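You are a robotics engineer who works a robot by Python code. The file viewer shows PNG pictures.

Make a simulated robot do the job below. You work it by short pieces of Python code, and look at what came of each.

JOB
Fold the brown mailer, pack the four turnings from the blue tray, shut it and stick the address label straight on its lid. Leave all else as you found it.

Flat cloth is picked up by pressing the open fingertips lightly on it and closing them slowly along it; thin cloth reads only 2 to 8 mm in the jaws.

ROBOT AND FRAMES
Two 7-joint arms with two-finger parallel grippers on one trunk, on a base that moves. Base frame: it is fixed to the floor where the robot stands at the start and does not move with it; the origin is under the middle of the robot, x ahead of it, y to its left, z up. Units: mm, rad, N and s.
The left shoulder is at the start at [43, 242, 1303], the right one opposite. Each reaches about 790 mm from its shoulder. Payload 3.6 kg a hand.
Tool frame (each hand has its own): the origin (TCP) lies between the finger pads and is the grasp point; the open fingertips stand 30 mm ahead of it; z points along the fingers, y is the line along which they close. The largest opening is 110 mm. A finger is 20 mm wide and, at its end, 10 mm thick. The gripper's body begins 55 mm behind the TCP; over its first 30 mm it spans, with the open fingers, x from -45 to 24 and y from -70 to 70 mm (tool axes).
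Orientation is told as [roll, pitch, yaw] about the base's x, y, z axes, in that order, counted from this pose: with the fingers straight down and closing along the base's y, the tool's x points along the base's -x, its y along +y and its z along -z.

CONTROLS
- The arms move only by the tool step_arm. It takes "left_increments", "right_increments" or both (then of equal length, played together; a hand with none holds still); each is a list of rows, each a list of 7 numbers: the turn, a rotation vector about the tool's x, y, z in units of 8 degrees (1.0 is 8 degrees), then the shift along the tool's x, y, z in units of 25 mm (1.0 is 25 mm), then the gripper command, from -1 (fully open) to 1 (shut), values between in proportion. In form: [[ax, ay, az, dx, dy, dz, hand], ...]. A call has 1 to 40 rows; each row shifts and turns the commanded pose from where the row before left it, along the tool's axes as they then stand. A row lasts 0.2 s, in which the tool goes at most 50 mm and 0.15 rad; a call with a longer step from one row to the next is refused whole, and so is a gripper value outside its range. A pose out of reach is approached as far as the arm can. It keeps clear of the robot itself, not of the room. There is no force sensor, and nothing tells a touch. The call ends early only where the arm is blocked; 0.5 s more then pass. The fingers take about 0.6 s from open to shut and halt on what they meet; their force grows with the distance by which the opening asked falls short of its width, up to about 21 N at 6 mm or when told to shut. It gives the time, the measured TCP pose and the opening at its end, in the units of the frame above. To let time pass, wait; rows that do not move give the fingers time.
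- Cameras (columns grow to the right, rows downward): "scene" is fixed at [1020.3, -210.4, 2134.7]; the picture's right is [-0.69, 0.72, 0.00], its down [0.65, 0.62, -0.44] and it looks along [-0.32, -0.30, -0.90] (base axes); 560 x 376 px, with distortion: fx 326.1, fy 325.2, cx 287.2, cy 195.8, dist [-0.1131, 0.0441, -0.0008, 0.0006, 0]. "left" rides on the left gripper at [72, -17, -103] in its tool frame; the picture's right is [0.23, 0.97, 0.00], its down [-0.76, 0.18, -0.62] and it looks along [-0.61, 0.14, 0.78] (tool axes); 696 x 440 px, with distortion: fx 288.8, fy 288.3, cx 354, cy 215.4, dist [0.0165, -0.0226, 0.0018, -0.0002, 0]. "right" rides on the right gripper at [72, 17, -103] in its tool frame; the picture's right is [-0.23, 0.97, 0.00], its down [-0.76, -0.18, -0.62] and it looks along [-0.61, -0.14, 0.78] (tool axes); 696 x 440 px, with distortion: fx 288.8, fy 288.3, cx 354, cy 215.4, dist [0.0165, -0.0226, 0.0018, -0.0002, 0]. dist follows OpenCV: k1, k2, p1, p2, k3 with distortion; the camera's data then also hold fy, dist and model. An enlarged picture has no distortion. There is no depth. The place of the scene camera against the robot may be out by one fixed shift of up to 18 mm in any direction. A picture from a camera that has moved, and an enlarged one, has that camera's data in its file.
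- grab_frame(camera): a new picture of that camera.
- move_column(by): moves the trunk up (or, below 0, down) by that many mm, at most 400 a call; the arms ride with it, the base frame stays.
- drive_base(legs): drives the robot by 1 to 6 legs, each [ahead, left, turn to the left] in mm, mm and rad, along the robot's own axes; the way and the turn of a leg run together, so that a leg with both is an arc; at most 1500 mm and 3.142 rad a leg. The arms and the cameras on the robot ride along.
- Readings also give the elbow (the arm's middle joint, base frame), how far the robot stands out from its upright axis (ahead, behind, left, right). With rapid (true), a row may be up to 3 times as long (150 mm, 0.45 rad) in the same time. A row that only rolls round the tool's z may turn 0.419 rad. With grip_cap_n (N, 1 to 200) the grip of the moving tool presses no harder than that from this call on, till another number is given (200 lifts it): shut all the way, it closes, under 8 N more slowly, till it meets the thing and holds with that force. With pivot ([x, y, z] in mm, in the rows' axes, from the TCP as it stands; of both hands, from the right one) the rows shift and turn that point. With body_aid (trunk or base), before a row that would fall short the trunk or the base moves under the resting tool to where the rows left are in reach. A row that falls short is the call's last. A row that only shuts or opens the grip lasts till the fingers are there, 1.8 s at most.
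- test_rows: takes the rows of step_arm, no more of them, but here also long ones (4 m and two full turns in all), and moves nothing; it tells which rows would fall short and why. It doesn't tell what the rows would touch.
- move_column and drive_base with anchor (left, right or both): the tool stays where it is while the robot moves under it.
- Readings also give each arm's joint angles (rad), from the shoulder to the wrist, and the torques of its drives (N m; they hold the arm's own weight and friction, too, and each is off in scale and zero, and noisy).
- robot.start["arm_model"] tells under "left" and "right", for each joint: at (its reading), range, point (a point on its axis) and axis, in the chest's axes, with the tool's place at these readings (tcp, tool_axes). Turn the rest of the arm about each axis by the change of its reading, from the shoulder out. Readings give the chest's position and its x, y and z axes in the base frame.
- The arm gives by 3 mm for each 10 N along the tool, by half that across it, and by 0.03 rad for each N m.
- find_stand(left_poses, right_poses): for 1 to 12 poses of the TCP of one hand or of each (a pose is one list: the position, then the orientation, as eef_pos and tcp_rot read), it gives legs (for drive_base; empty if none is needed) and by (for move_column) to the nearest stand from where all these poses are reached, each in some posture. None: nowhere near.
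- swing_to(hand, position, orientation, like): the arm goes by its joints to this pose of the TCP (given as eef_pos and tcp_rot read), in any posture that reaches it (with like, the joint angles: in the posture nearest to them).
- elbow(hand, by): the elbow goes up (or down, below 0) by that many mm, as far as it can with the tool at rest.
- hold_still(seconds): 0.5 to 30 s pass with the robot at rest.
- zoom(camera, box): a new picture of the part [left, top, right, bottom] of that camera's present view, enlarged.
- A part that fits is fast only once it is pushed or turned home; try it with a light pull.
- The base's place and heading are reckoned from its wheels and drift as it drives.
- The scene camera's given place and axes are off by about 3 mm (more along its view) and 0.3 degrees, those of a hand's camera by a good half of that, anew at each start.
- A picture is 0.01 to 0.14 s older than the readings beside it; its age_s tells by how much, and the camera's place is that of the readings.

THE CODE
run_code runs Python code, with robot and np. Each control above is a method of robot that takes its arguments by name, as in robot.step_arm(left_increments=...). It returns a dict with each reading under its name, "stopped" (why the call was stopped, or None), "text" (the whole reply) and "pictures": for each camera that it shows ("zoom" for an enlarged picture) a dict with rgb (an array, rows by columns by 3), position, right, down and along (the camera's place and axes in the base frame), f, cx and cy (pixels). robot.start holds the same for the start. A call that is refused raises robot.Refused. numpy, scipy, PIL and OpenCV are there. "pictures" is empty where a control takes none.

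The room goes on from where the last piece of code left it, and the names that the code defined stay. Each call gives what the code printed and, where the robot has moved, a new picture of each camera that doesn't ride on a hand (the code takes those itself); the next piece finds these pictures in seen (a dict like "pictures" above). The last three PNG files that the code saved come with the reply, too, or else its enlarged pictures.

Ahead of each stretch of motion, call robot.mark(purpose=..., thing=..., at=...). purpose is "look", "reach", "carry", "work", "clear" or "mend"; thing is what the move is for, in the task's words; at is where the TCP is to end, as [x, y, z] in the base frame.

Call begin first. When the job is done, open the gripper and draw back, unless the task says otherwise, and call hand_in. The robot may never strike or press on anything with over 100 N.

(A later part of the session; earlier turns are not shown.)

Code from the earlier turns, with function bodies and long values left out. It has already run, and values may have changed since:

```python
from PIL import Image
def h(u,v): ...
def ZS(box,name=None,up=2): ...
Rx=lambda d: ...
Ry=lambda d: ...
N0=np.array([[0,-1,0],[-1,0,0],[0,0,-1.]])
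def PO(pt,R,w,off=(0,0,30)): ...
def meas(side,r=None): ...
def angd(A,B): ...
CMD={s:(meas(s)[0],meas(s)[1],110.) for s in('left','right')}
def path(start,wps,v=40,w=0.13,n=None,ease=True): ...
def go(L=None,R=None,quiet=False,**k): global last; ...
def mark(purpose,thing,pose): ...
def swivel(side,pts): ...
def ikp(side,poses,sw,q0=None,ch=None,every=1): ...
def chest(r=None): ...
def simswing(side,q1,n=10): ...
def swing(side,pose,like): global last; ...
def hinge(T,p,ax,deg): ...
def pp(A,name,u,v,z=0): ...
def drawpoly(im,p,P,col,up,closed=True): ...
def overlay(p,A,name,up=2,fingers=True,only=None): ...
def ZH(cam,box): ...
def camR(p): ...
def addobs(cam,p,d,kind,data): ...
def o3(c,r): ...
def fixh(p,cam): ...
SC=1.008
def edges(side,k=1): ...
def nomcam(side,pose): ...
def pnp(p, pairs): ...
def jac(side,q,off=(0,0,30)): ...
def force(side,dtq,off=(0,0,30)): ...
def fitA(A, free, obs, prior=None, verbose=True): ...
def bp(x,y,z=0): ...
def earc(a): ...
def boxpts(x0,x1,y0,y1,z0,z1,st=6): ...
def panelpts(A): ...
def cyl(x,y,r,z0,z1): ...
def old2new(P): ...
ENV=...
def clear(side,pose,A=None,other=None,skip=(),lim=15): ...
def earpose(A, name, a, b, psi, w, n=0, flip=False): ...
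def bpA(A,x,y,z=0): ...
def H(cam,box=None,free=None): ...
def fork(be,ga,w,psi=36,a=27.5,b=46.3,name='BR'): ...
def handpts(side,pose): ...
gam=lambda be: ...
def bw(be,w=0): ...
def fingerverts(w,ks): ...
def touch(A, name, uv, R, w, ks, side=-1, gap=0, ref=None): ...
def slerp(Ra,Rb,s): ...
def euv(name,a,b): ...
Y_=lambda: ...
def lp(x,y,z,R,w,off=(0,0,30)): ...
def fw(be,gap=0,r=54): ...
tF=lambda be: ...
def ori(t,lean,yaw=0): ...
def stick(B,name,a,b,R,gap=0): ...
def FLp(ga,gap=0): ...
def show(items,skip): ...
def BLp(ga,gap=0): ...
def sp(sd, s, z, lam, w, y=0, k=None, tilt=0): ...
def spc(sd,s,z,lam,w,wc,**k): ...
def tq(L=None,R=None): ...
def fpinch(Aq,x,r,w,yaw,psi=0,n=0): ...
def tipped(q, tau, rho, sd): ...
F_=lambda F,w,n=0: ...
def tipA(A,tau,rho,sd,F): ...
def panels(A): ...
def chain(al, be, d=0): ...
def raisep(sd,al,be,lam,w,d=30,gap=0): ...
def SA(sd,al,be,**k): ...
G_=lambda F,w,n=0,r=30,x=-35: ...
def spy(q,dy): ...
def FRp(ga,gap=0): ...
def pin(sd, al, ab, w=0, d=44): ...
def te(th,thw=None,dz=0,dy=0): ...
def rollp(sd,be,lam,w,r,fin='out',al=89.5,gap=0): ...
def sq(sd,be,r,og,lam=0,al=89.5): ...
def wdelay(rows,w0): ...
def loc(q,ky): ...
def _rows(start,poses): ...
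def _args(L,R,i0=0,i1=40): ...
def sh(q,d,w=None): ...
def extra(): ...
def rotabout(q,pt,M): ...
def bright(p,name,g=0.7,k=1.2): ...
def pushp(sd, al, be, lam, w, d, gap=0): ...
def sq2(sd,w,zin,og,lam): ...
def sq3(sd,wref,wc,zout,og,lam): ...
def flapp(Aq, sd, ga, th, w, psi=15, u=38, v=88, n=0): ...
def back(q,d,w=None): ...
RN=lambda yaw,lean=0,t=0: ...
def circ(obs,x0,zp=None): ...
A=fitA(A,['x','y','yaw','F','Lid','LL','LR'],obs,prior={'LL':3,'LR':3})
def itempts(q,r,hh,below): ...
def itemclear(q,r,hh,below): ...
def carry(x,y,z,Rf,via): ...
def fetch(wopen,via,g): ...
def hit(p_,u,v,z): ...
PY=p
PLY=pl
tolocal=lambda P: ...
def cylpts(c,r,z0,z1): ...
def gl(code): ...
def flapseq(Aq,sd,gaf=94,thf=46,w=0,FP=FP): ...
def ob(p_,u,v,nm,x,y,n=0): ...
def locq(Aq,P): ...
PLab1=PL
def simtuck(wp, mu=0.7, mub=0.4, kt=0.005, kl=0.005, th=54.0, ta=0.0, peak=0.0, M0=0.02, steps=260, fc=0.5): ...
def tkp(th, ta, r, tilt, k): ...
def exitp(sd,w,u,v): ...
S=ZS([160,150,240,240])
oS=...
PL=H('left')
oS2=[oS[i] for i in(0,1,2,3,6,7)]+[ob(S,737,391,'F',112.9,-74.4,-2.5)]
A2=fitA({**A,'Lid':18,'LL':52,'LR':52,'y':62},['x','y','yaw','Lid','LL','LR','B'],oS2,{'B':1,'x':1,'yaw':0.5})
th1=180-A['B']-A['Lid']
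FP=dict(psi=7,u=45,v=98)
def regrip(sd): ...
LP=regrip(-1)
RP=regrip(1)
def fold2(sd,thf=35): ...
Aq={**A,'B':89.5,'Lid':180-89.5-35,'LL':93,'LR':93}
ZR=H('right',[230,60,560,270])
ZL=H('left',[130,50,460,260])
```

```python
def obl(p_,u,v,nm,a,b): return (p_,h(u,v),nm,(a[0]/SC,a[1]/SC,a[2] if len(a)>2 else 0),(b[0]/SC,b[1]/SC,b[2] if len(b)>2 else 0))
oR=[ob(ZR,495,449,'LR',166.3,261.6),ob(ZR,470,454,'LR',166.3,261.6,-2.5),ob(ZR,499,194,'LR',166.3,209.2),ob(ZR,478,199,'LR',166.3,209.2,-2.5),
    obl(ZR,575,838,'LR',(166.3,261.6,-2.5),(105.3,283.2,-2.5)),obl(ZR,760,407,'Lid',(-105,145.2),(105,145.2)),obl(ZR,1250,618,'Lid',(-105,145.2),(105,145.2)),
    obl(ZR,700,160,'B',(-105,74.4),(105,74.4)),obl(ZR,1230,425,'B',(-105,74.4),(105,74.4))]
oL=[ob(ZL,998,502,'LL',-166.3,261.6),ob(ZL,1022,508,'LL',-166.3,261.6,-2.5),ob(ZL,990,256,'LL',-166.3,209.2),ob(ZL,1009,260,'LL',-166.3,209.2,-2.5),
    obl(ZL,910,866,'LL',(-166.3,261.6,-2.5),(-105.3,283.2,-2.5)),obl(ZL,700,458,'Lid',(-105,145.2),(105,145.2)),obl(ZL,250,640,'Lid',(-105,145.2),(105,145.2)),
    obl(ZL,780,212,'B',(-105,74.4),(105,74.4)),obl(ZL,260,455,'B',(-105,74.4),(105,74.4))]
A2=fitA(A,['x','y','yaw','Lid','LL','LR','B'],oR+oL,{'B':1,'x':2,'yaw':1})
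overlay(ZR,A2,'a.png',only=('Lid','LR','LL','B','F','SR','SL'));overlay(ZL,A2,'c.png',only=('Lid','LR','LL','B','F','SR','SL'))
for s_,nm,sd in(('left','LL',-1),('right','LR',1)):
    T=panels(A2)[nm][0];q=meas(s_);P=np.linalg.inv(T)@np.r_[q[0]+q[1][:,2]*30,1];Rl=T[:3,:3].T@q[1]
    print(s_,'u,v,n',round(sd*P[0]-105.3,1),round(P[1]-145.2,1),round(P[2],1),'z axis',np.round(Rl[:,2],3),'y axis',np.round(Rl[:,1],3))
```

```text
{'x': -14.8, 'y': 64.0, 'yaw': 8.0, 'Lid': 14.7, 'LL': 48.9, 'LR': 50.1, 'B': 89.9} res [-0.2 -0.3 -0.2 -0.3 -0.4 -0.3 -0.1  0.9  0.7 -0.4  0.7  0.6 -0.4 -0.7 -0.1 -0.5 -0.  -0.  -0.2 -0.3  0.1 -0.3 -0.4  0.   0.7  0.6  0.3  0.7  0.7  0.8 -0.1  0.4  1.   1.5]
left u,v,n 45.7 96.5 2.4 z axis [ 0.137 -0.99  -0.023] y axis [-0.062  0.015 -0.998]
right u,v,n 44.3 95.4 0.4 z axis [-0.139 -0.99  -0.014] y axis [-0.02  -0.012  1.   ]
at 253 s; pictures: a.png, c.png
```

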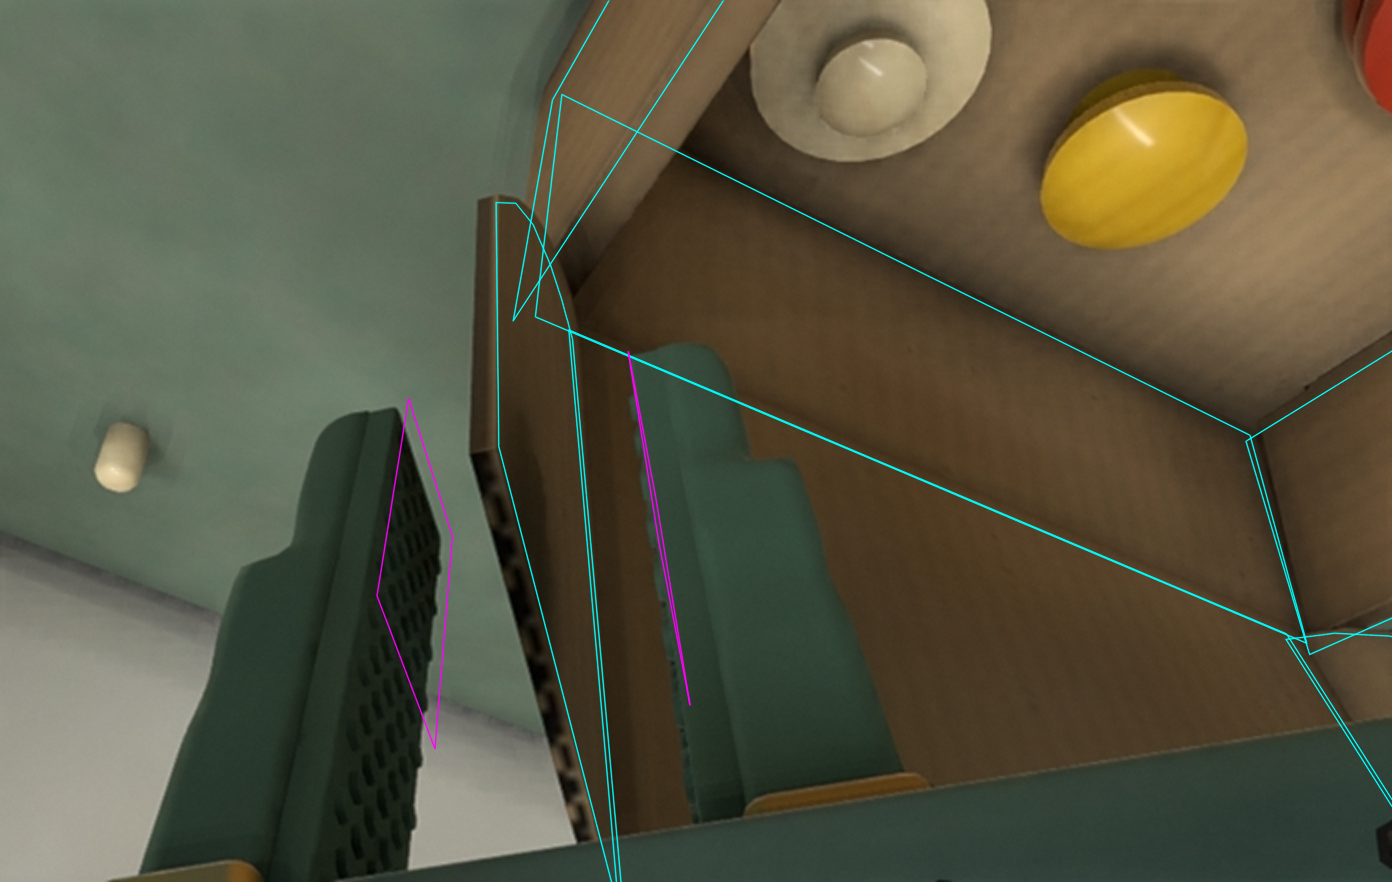

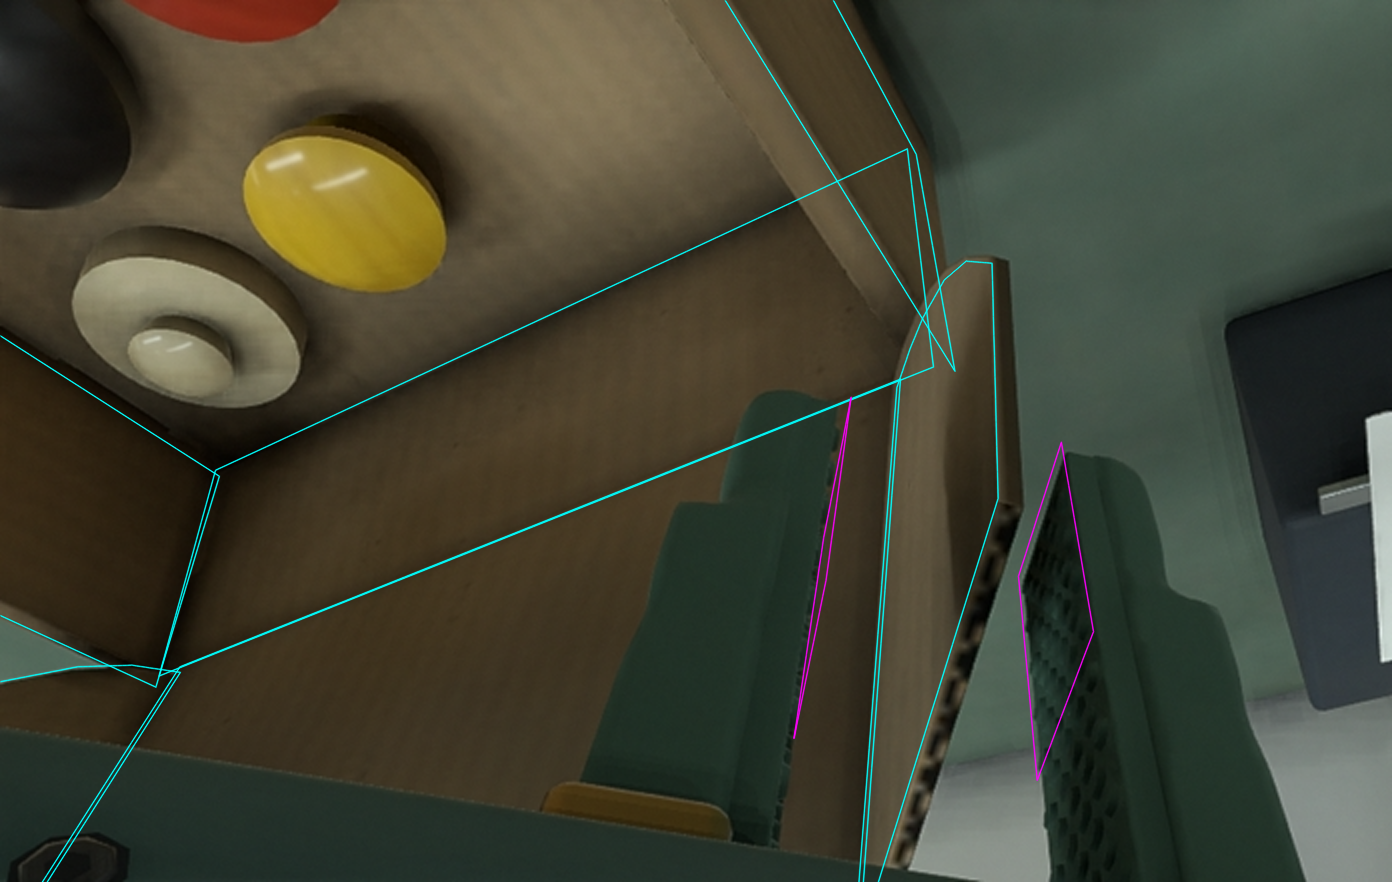

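```python
A.update(A2);A['B']=89.8;th1=180-A['B']-A['Lid']
gL=flapp(A,-1,A['LL'],th1,26,**FP)[0];gR=flapp(A,1,A['LR'],th1,26,**FP)[0]
def fold2(sd,thf=35):
    ga0=A['LR' if sd>0 else 'LL'];out=[]
    for f_,th_ in[(.08,th1+.5),(.26,th1+1.5),(.46,th1+3),(.66,th1+3.5),(.85,th1+3),(1,th1)]: out.append(flapp(A,sd,ga0+(93-ga0)*f_,th_,0,**FP)[0])
    for f_ in(.12,.28,.45,.62,.78,.91,.98,1): out.append(flapp(A,sd,93,th1+(thf-th1)*f_,0,**FP)[0])
    return out
LP=[gL,(gL[0],gL[1],0.)]+fold2(-1);RP=[gR,(gR[0],gR[1],0.)]+fold2(1)
t=tq(LP,RP);print(t)
if t.startswith('every'):
    mark('work','fold the side flaps and lower the lid',RP[-1])
    go(LP[:2],RP[:2],quiet=True);print(meas('left')[2],meas('right')[2])
    go(LP[2:],RP[2:])
    A.update(LL=93,LR=93,Lid=180-A['B']-35)
    PR=H('right');PL=H('left')
    def gam(p_,g_=0.6): q_=dict(p_);q_['rgb']=np.clip((p_['rgb']/255.)**g_*255,0,255).astype(np.uint8);return q_
    overlay(gam(PR),A,'a.png',only=('Lid','LR','LL','B','F','SR','SL'));overlay(gam(PL),A,'c.png',only=('Lid','LR','LL','B','F','SR','SL'))
    S=ZS([160,150,240,240]);overlay(gam(S,.75),A,'b.png',fingers=False,only=('Lid','LR','LL','Tuck','F'))
```

```text
every row is in reach
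2.2 2.4
Traceback (most recent call last):
  File "code188", line 13, in <module>
    go(LP[2:],RP[2:])
    ~~^^^^^^^^^^^^^^^
  File "code17", line 65, in go
    last=robot.step_arm(**kw,**k);CMD.update(end)
Refused: row 3 steps farther than a row can; nothing moved
at 254 s; pictures: scene
```

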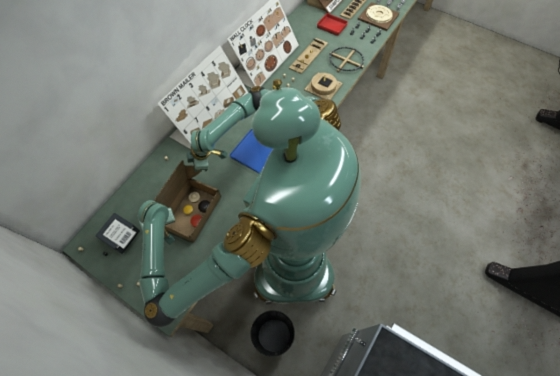

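```python
def fold2(sd,thf=35):
    ga0=A['LR' if sd>0 else 'LL'];out=[]
    for f_,th_ in[(.08,th1+.5),(.24,th1+1.5),(.41,th1+2.7),(.58,th1+3.5),(.75,th1+3.5),(.91,th1+2),(1,th1-1)]: out.append(flapp(A,sd,ga0+(93-ga0)*f_,th_,0,**FP)[0])
    for f_ in(.16,.32,.48,.64,.79,.91,.98,1): out.append(flapp(A,sd,93,th1+(thf-th1)*f_,0,**FP)[0])
    return out
def gam(p_,g_=0.6): q_=dict(p_);q_['rgb']=np.clip((p_['rgb']/255.)**g_*255,0,255).astype(np.uint8);return q_
LP=fold2(-1);RP=fold2(1)
print(max(angd(a_[1],b_[1]) for a_,b_ in zip(LP,LP[1:])))
go(LP,RP)
A.update(LL=93,LR=93,Lid=180-A['B']-35)
PR=H('right');PL=H('left')
overlay(gam(PR),A,'a.png',only=('Lid','LR','LL','B','F','SR','SL'));overlay(gam(PL),A,'c.png',only=('Lid','LR','LL','B','F','SR','SL'))
S=ZS([160,150,240,240]);overlay(gam(S,.75),A,'b.png',fingers=False,only=('Lid','LR','LL','Tuck','F'))
```

```text
0.13239213882664672
left tcp [-107.4   -8.8  103.9] tip [-111.4   17.5   90. ] err [ 1.1 -1.2  1.3] rot err [ 0.5 -0.1  0.2] w 2.2 / 0.0 elbow [-342. -278.  261.]
   q [0.461, 0.995, -1.372, 2.314, -0.059, -1.62, 2.178] tq [6.19, 4.6, 2.55, 5.42, -0.54, 0.42, -0.03]
right tcp [ 94.2  21.3 103.8] tip [90.6 47.5 89.7] err [-0.8  0.3  1.2] rot err [-0.1  0.1  0.2] w 2.4 / 0.0 elbow [388. -53. 246.]
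   q [0.984, 0.141, -1.862, 1.894, 0.557, -2.183, 2.608] tq [8.47, -4.59, 5.04, 3.41, -0.53, -0.04, -0.12]
t 257.3 stopped None chest [ 150.9 -337.6  438.7]
at 257 s; pictures: scene, a.png, c.png, b.png
```

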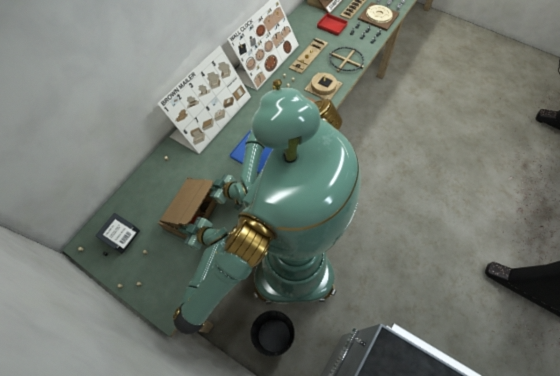

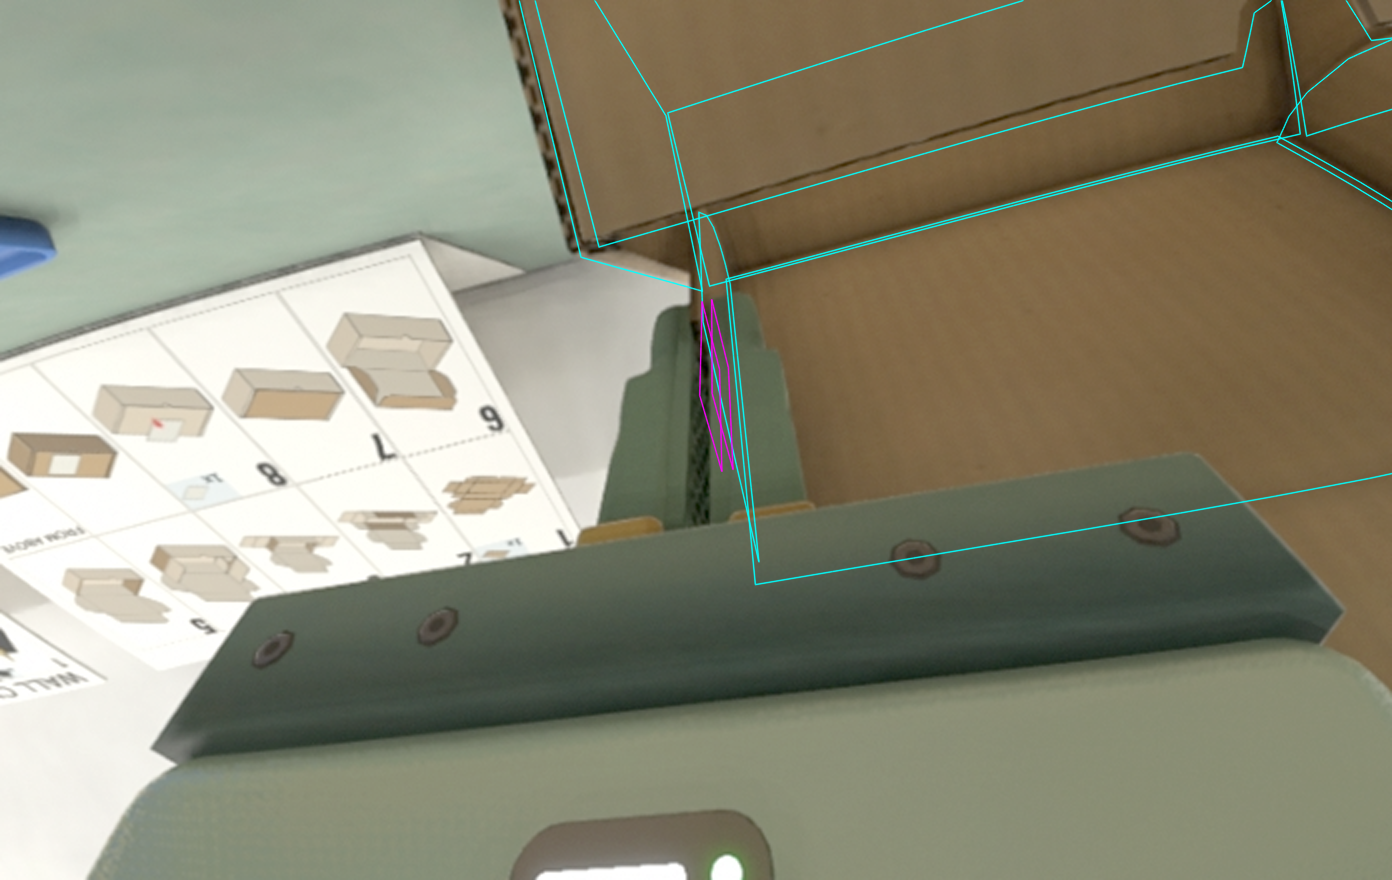

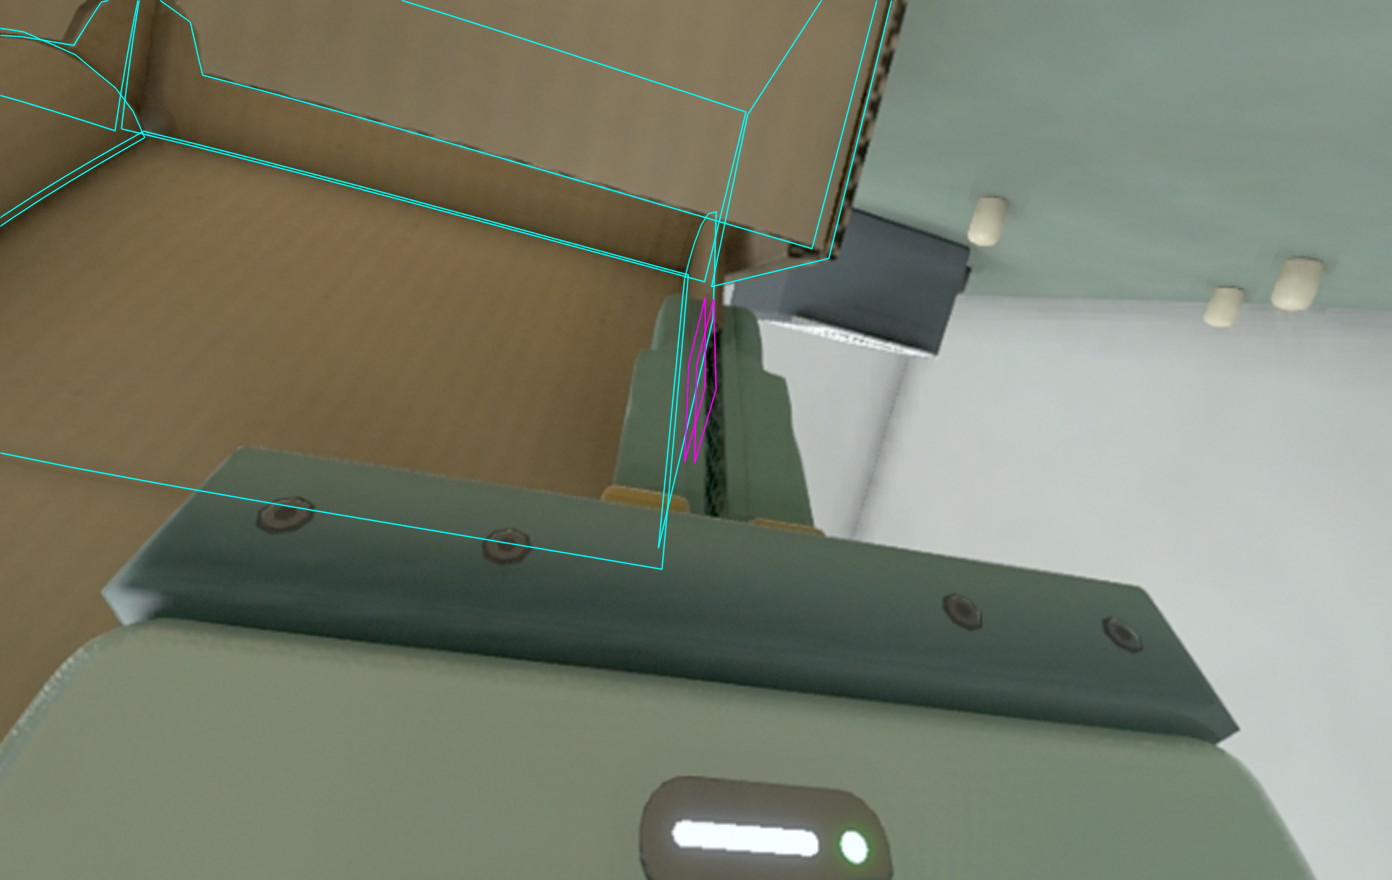

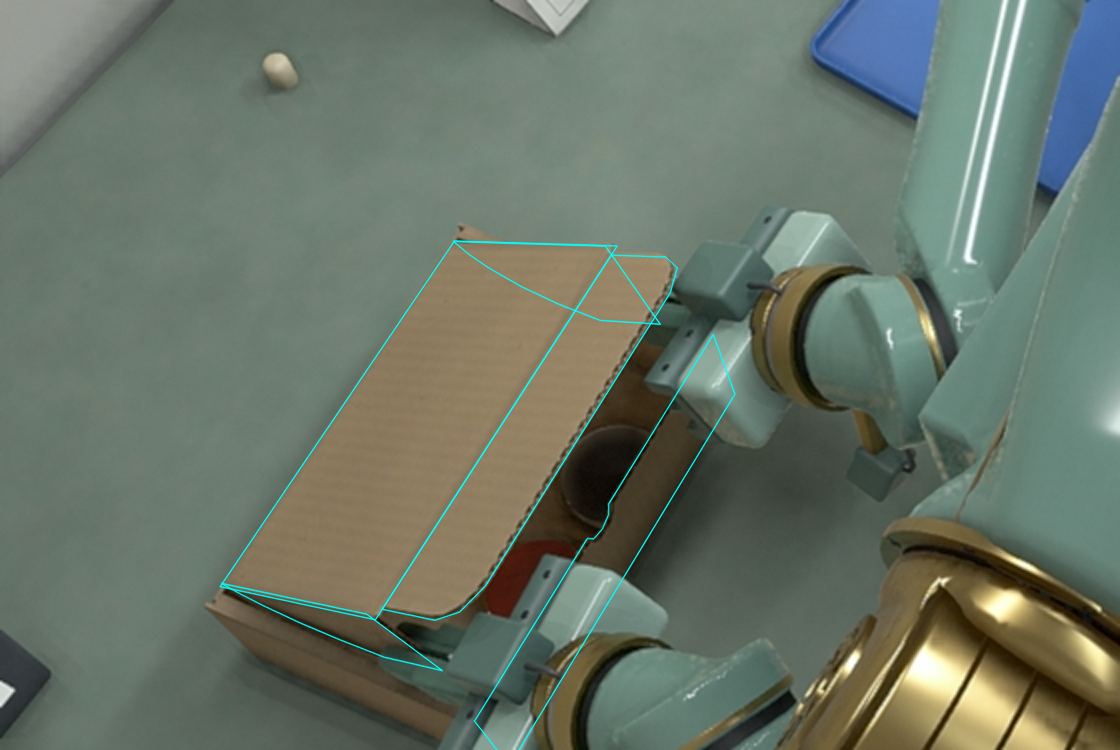

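```python
S2=ZS([190,188,222,216]);overlay(gam(S2,.55),A,'a.png',fingers=False,only=('F','floor','Tuck'))
overlay(gam(S2,.55),None,'b.png',fingers=False)
im=np.hstack([np.array(Image.fromarray(gam(ZRr,.8)['rgb'])) for ZRr in [H('right',[560,0,696,86])]]);Image.fromarray(im).save('c.png')
```

```text
at 257 s; pictures: a.png, b.png, c.png
```

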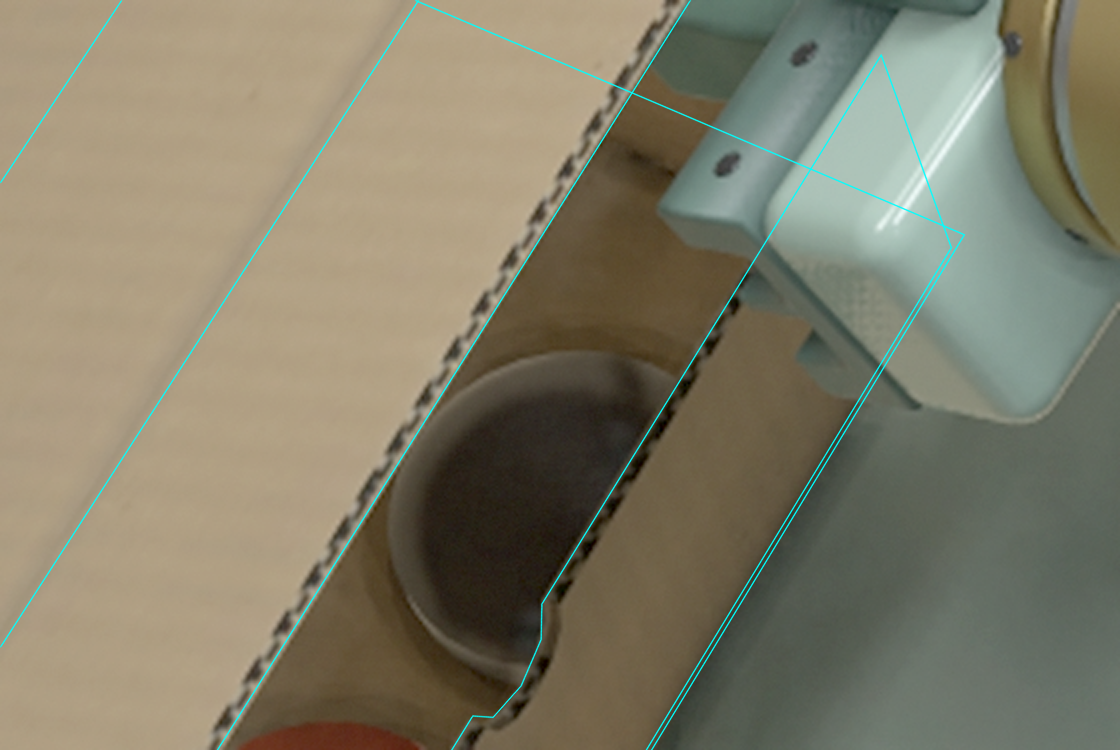

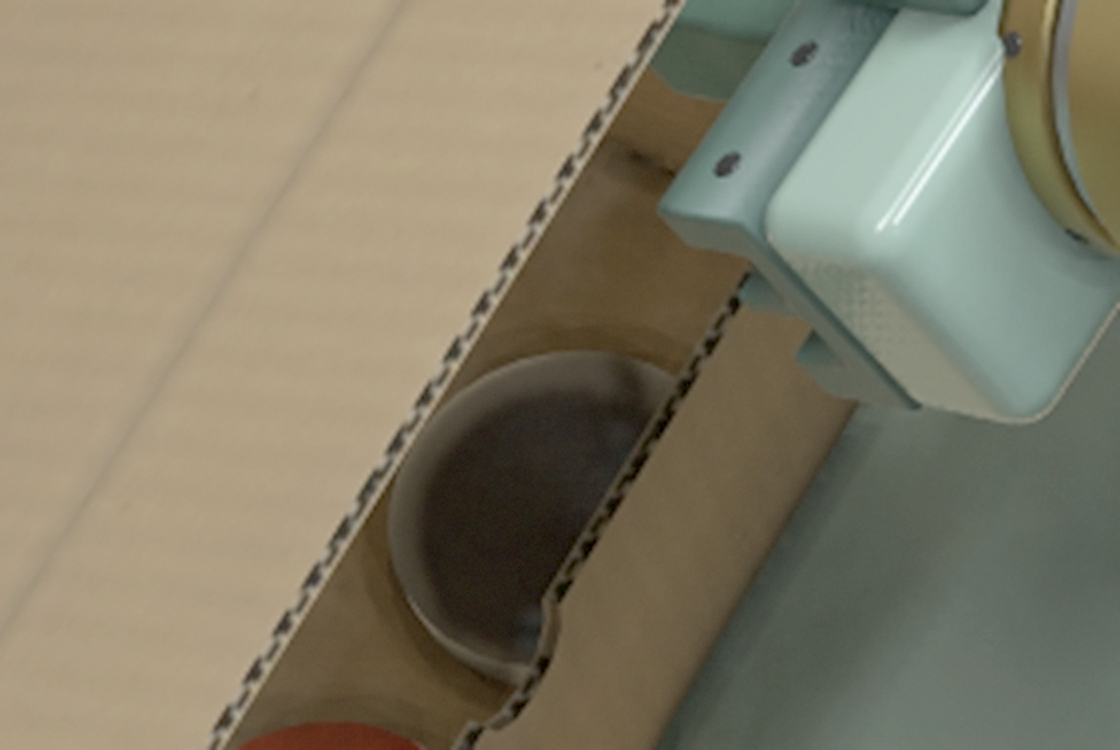

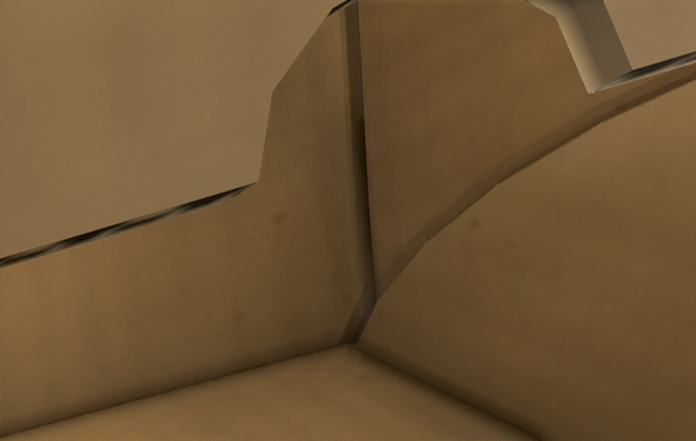

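```python
S=ZS([160,150,240,240])
for zc in (18,24,30):
    k_=circ([(S2,[(389,525),(400,455),(440,395),(510,358),(590,351),(670,372),(410,600),(460,655),(515,680)])],[35,20,zc,27],(zc,0.1))
    r_=circ([(S,[(545,541),(520,545),(575,548)])],[-40,15,zc,26],(zc,0.1))
    print(zc,k_,np.round(locq(A,k_[0][:3]),1))
    print('  before',np.round(locq({'x':-14.9,'y':59.1,'yaw':7.35},hit(S,590,467,zc)),1),np.round(locq({'x':-14.9,'y':59.1,'yaw':7.35},hit(S,521,584,zc+5)),1))
S3=ZS([182,205,214,233]);overlay(gam(S3,.55),None,'b.png',fingers=False)
# heights from the earlier hand views
for nm_,pts in(('blk',[(ZR,None)]),): pass
```

```text
18 (array([31.6, 21.6, 18. , 28.6]), np.float64(1.3)) [ 40.  -48.5  18. ]
  before [ 39.5 -29.1  18. ] [-32.  -34.1  23. ]
24 (array([30.2, 18.8, 24. , 28.4]), np.float64(1.3)) [ 38.3 -51.   24. ]
  before [ 37.8 -31.8  24. ] [-33.4 -36.7  29. ]
30 (array([28.8, 16. , 30. , 28.3]), np.float64(1.3)) [ 36.5 -53.6  30. ]
  before [ 36.  -34.5  30. ] [-34.8 -39.4  35. ]
at 257 s; pictures: b.png
```

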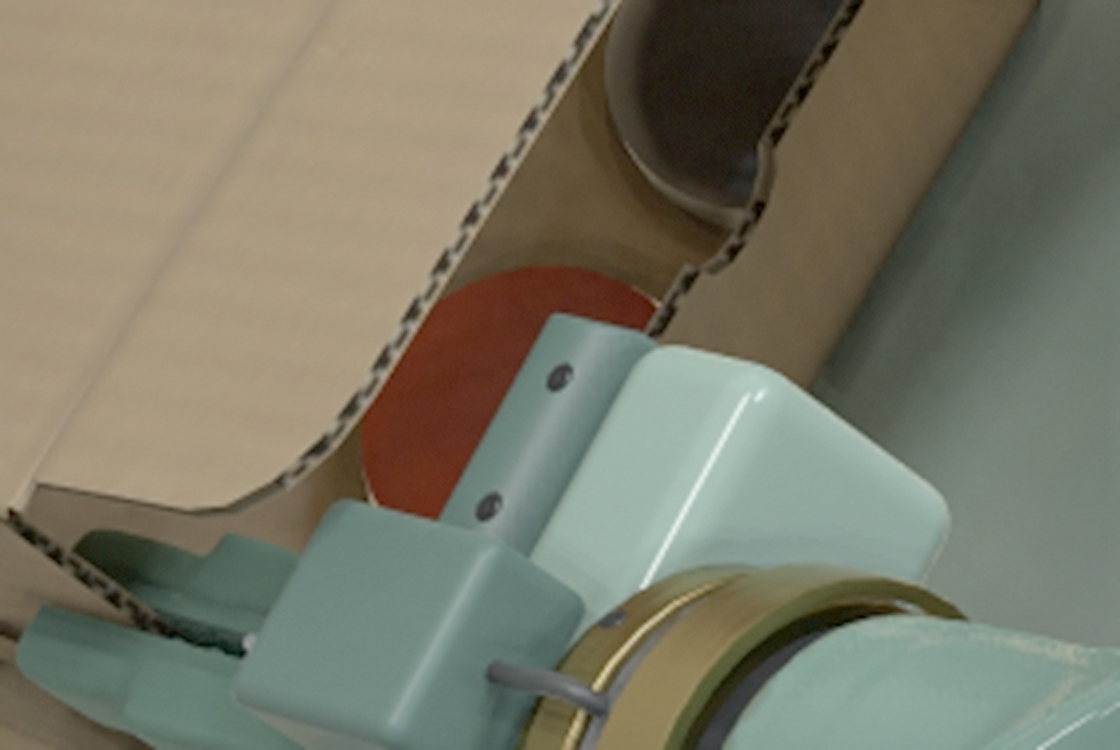

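```python
for zc in (20,26,32):
    r_=circ([(S3,[(361,440),(430,308),(470,285),(530,267),(590,272),(655,300),(374,497)])],[-40,15,zc,26],(zc,0.1))
    print(zc,r_,np.round(locq(A,r_[0][:3]),1))
# two-view heights (box at rest then): scene zoom vs right camera PY
S0=S
print('red',circ([(S0,[(469,590),(480,556),(515,535),(550,539),(480,620),(510,634)]),(PY,[(647,60),(660,140),(710,205),(780,230),(860,210),(935,140),(970,50)])],[-40,22,28,26]))
print('blk',circ([(S0,[(537,470),(550,437),(590,417),(625,425),(545,497),(580,517)]),(PY,[(295,150),(320,75),(400,42),(500,70),(570,150),(583,230),(545,290),(470,312),(380,285),(320,220)])],[30,30,20,27]))
Image.fromarray(gam(PL,.9)['rgb']).resize((696,440)).save('x.png')
Image.fromarray(np.hstack([gam(PLab1,.7)['rgb'][110:250,190:310],gam(PLY,.7)['rgb'][60:200,200:320]])).resize((1440,840),Image.BICUBIC).save('a.png')
```

```text
20 (array([-39.2,  13.7,  20. ,  26.3]), np.float64(0.3)) [-31.2 -46.4  20. ]
26 (array([-40.2,  10.9,  26. ,  26.2]), np.float64(0.3)) [-32.5 -49.1  26. ]
32 (array([-41.3,   8.1,  32. ,  26.1]), np.float64(0.3)) [-34.  -51.7  32. ]
red (array([-40.6,  24.8,  16.4,  27.2]), np.float64(1.1))
blk (array([30.2, 39.5, 12.3, 27.5]), np.float64(2.2))
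at 257 s; pictures: x.png, a.png
```

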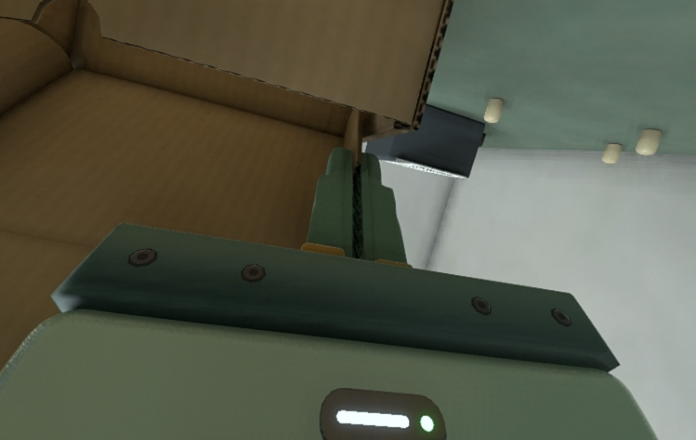

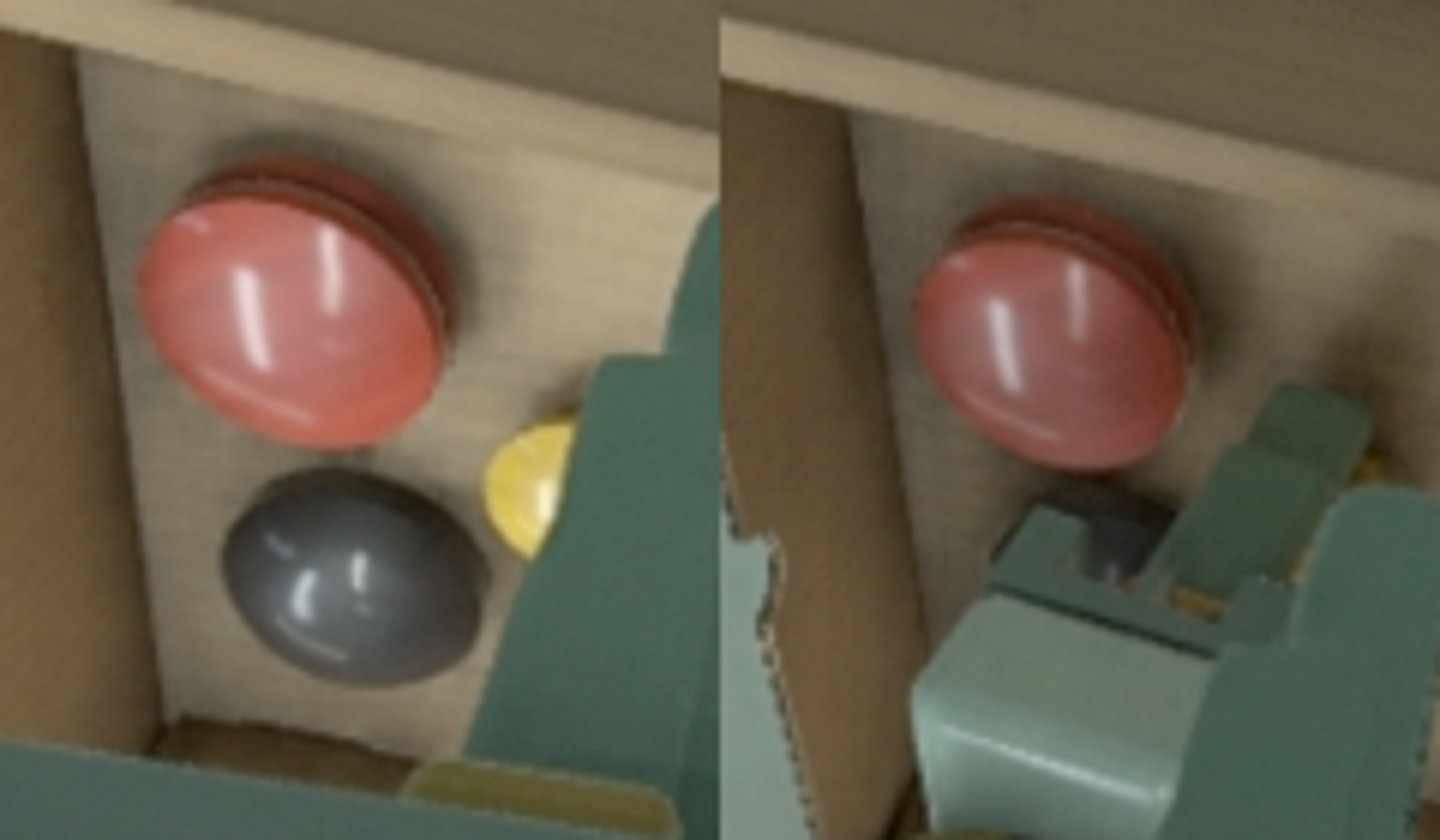

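```python
def raise2(sd,thf=78,gaf=52):
    out=[flapp(A,sd,93,35+(thf-35)*f_,0,**FP)[0] for f_ in(.07,.23,.41,.59,.77,.93)]
    for f_ in(.14,.32,.51,.70,.87,.97,1): out.append(flapp(A,sd,93+(gaf-93)*f_,thf,0,**FP)[0])
    return out
LP=raise2(-1);RP=raise2(1)
print(max(angd(a_[1],b_[1]) for a_,b_ in zip(LP,LP[1:])),tq(LP,RP))
mark('mend','raise the lid: two turnings lie in the way of the tuck',RP[-1])
go(LP,RP)
A.update(LL=52,LR=52,Lid=180-A['B']-78)
PR=H('right');PL=H('left')
overlay(gam(PR,.8),A,'a.png',only=('Lid','LR','LL','B','F','SR','SL'))
S=ZS([160,150,240,240]);overlay(gam(S,.75),A,'b.png',fingers=False,only=('Lid','LR','LL','Tuck','F'))
```

```text
0.13596114873035844 every row is in reach
left tcp [-149.4   55.4  186.6] tip [-148.5   64.6  158. ] err [ 0.8 -0.3  0.4] rot err [-0.2  0.1 -0. ] w 2.2 / 0.0 elbow [-361. -208.  334.]
   q [0.939, 1.026, -0.983, 2.11, 1.607, -1.801, 0.902] tq [10.91, 4.44, 5.38, 2.65, 0.05, 0.38, 0.0]
right tcp [115.6  93.6 185.5] tip [112.2 102.1 156.9] err [-2.1  0.3 -0.7] rot err [-0.4 -0.2 -0.1] w 2.4 / 0.0 elbow [413. -13. 308.]
   q [1.176, 0.244, -1.269, 1.758, 1.569, -2.051, 1.309] tq [14.37, -2.78, 7.63, 3.16, -0.19, 0.54, -0.06]
t 260.2 stopped None chest [ 151.  -337.4  438.7]
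at 260 s; pictures: scene, a.png, b.png
```

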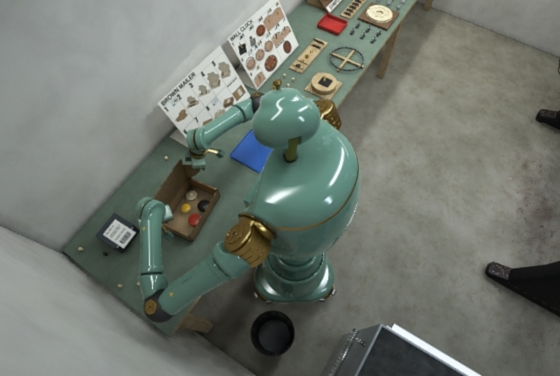

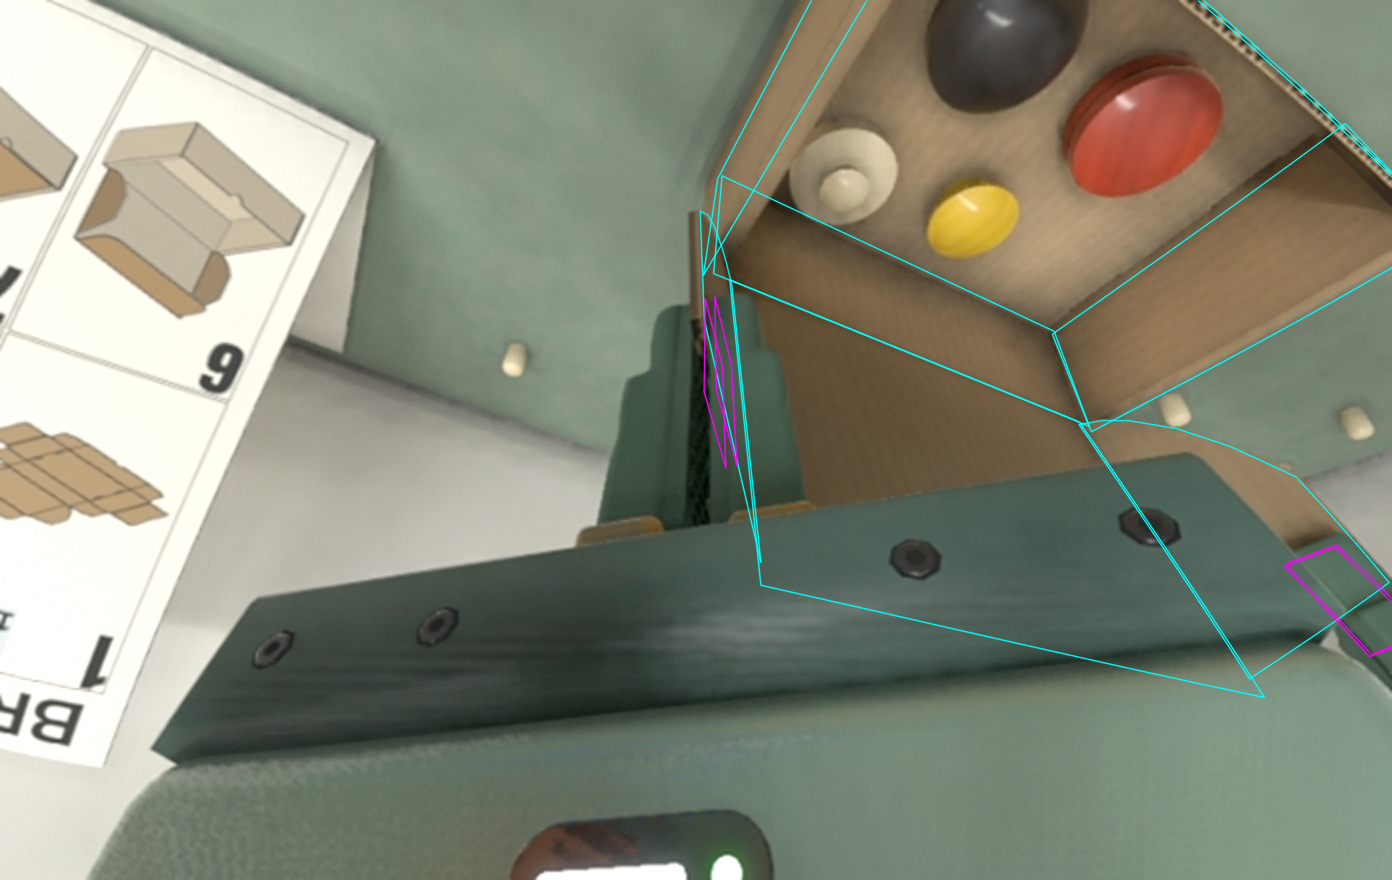

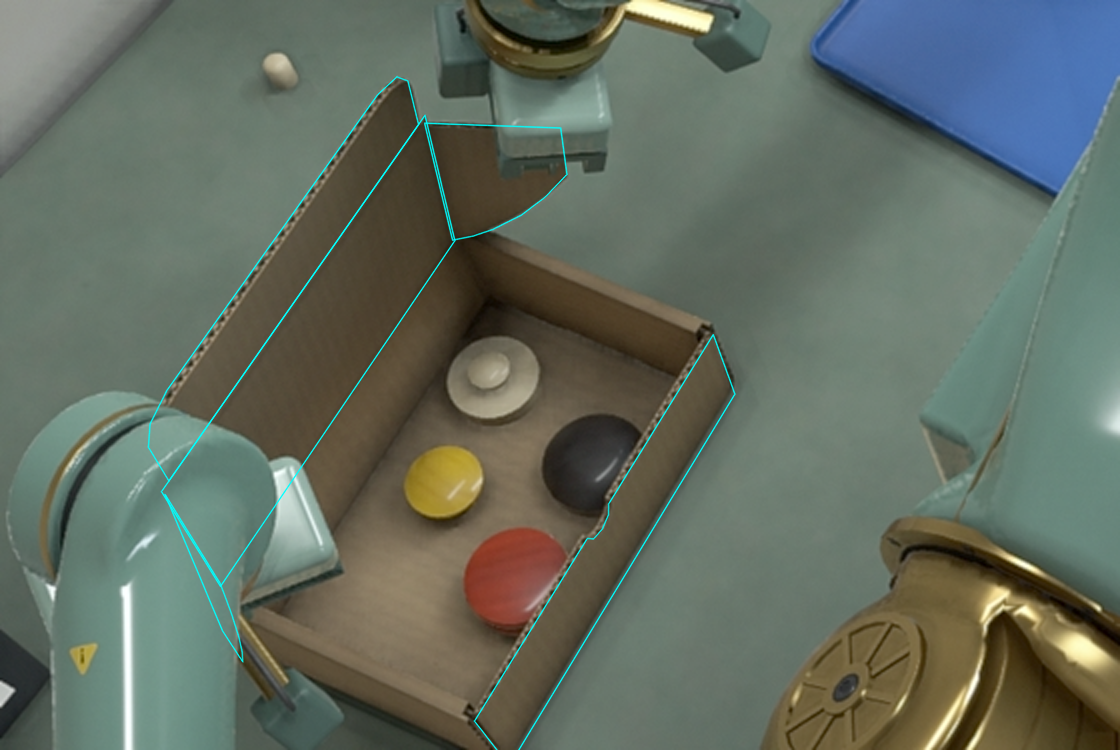

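```python
it={}
it['blk']=circ([(S,[(542,468),(555,434),(595,414),(628,422),(552,495),(585,513)]),(PR,[(927,50),(940,90),(980,112),(1030,100),(1070,65),(1087,20),(940,3)])],[30,30,13,27],(13,1.5))
it['red']=circ([(S,[(464,585),(476,550),(510,530),(545,533),(474,610),(500,626)]),(PR,[(1068,150),(1085,186),(1120,197),(1175,178),(1212,140),(1222,105),(1200,72),(1160,70),(1100,105)])],[-40,22,17,27],(17,1.5))
it['crm']=circ([(S,[(447,380),(460,350),(495,336),(528,350),(539,378),(525,405),(490,418),(458,405)]),(PR,[(792,180),(808,142),(850,128),(885,142),(897,172),(878,208),(838,224),(803,210)])],[45,110,12,24],(12,1.5))
it['yel']=circ([(S,[(404,484),(415,458),(445,446),(473,457),(483,482),(470,508),(440,519),(414,507)]),(PR,[(928,228),(945,198),(985,184),(1012,196),(1017,220),(995,248),(960,257),(935,247)])],[-15,95,23,19],(23,1.5))
for k_,v_ in it.items(): print(k_,v_,np.round(locq(A,v_[0][:3]),1))
ENV.pop('turn',None)
RM=Rx(14)@N0
kb=locq(A,it['blk'][0][:3]);kr=locq(A,it['red'][0][:3])
oR_=(CMD['right'][0],CMD['right'][1],24.)
ex=flapp(A,1,52,78,26,psi=7,u=82,v=98)[0]
gB=lp(kb[0],kb[1]+1.5,6,RM,63)
RP=[oR_]+path(oR_,[ex,lp(120,-42,135,slerp(Y_().T@ex[1],RM,.5),45),lp(62,-42,100,RM,60),lp(kb[0],kb[1]-1,45,RM,63),gB],v=36,w=0.14)
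for q in RP: print(loc(q,0),round(q[2]),clear('right',q,A,CMD['left'],skip=('floor',),lim=12))
for q in [lp(35,-2,6,RM,60),lp(kr[0],kr[1],6,RM,62),lp(kr[0],kr[1],40,RM,62),lp(-33,0,6,RM,59),lp(-33,-3,45,RM,59),lp(0,-30,95,RM,50)]: print(loc(q,0),clear('right',q,A,CMD['left'],skip=('floor',),lim=25))
print(tq(None,RP+[lp(35,-2,6,RM,60),lp(35,-2,36,RM,60),lp(kr[0],kr[1],36,RM,62),lp(kr[0],kr[1],6,RM,62),lp(-33,0,6,RM,59)]))
```

```text
blk (array([33.9, 37.7, 10. , 28.3]), np.float64(2.0)) [ 44.6 -32.8  10. ]
red (array([-39.5,  27.6,  17.8,  27.2]), np.float64(1.6)) [-29.5 -32.6  17.8]
crm (array([ 43.3, 115. ,  10.5,  24. ]), np.float64(1.4)) [64.6 42.4 10.5]
yel (array([-18.5,  93.6,  17.9,  20.2]), np.float64(3.4)) [ 0.4 29.8 17.9]
[133.   19.6 157.6] 24 ['f+-LR 11', 'f--LR 11']
[147.3   5.6 155.1] 25 ['f+-LR 9']
[154.2 -15.1 149.6] 29 []
[142.2 -30.7 144.1] 36 []
[125.1 -40.7 137.5] 43 []
[106.3 -43.2 128.5] 49 []
[ 81.4 -43.2 116.2] 54 []
[ 61.7 -42.   99.6] 60 []
[ 49.1 -37.4  71.5] 62 []
[ 44.5 -33.3  38.3] 63 []
[ 44.5 -31.9  15.8] 63 []
[ 44.6 -31.3   6. ] 63 ['f+-table 7.2', 'f--table 7.2']
[35. -2.  6.] ['f+-table 7.2', 'f--table 7.2', 'body-FR 25', 'body-TR 21', 'body-IR 21']
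[-29.5 -32.6   6. ] ['f+-table 7.2', 'f+-F 16', 'f--table 7.2', 'f--F 16', 'body-F 12', 'wrist-otherhand 30']
[-29.5 -32.6  40. ] ['f+-F 25', 'f--F 25', 'body-otherhand 28', 'wrist-otherhand 25']
[-33.   0.   6.] ['f+-table 7.2', 'f--table 7.2', 'body-TL 23', 'body-IL 23', 'body-otherhand 34', 'wrist-otherhand 8']
[-33.  -3.  45.] ['body-otherhand 29', 'wrist-otherhand 5']
[ -0. -30.  95.] ['body-otherhand 22']
every row is in reach
at 260 s; pictures: scene
```

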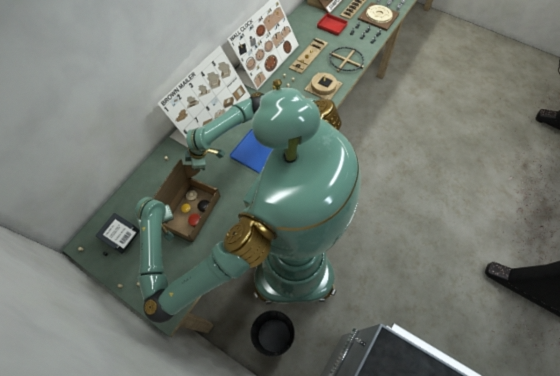

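```python
RM2=Ry(3)@Rx(16)@N0
for q in [lp(kr[0],kr[1],6,RM2,62),lp(-28,-2,6,RM2,59),lp(-27,-6,45,RM2,59)]: print(loc(q,0),clear('right',q,A,CMD['left'],skip=('floor',),lim=20))
gB=lp(kb[0],kb[1]+1,5.8,RM,63)
RP=[oR_]+path(oR_,[ex,lp(120,-42,135,slerp(Y_().T@ex[1],RM,.5),45),lp(62,-42,100,RM,60),lp(kb[0],kb[1]-1,45,RM,63),gB],v=36,w=0.14)
mark('mend','black turning: move it back from the front wall',gB)
go(None,RP)
PR=H('right');overlay(gam(PR,.8),A,'a.png',only=('B','F','SR','SL'))
```

```text
[-29.5 -32.6   6. ] ['f+-table 8.5', 'f+-F 14', 'f--table 4.7', 'f--F 13', 'body-F 8']
[-28.  -2.   6.] ['f+-table 8.4', 'f--table 4.8', 'wrist-otherhand 28']
[-27.  -6.  45.] ['body-otherhand 27', 'wrist-otherhand 24']
left tcp [-149.2   55.   186.3] tip [-148.3   64.2  157.8] err [ 1.  -0.7  0.1] rot err [0.  0.2 0. ] w 2.2 / 0.0 elbow [-357. -212.  335.]
   q [0.935, 1.026, -0.983, 2.112, 1.602, -1.799, 0.901] tq [11.51, 4.87, 6.01, 2.12, -0.09, 0.19, 0.09]
right tcp [34.1 31.3 36.9] tip [33.3 38.3  7.7] err [-0.7 -0.2  2. ] rot err [-0.4 -0.3  0.1] w 63.3 / 63.0 elbow [326. -58. 249.]
   q [0.96, -0.058, -1.489, 1.37, 1.22, -1.808, 1.923] tq [11.52, -5.6, 5.56, 3.39, -0.26, 0.05, -0.06]
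t 263.4 stopped None chest [ 150.9 -337.6  439.1]
at 263 s; pictures: scene, a.png
```

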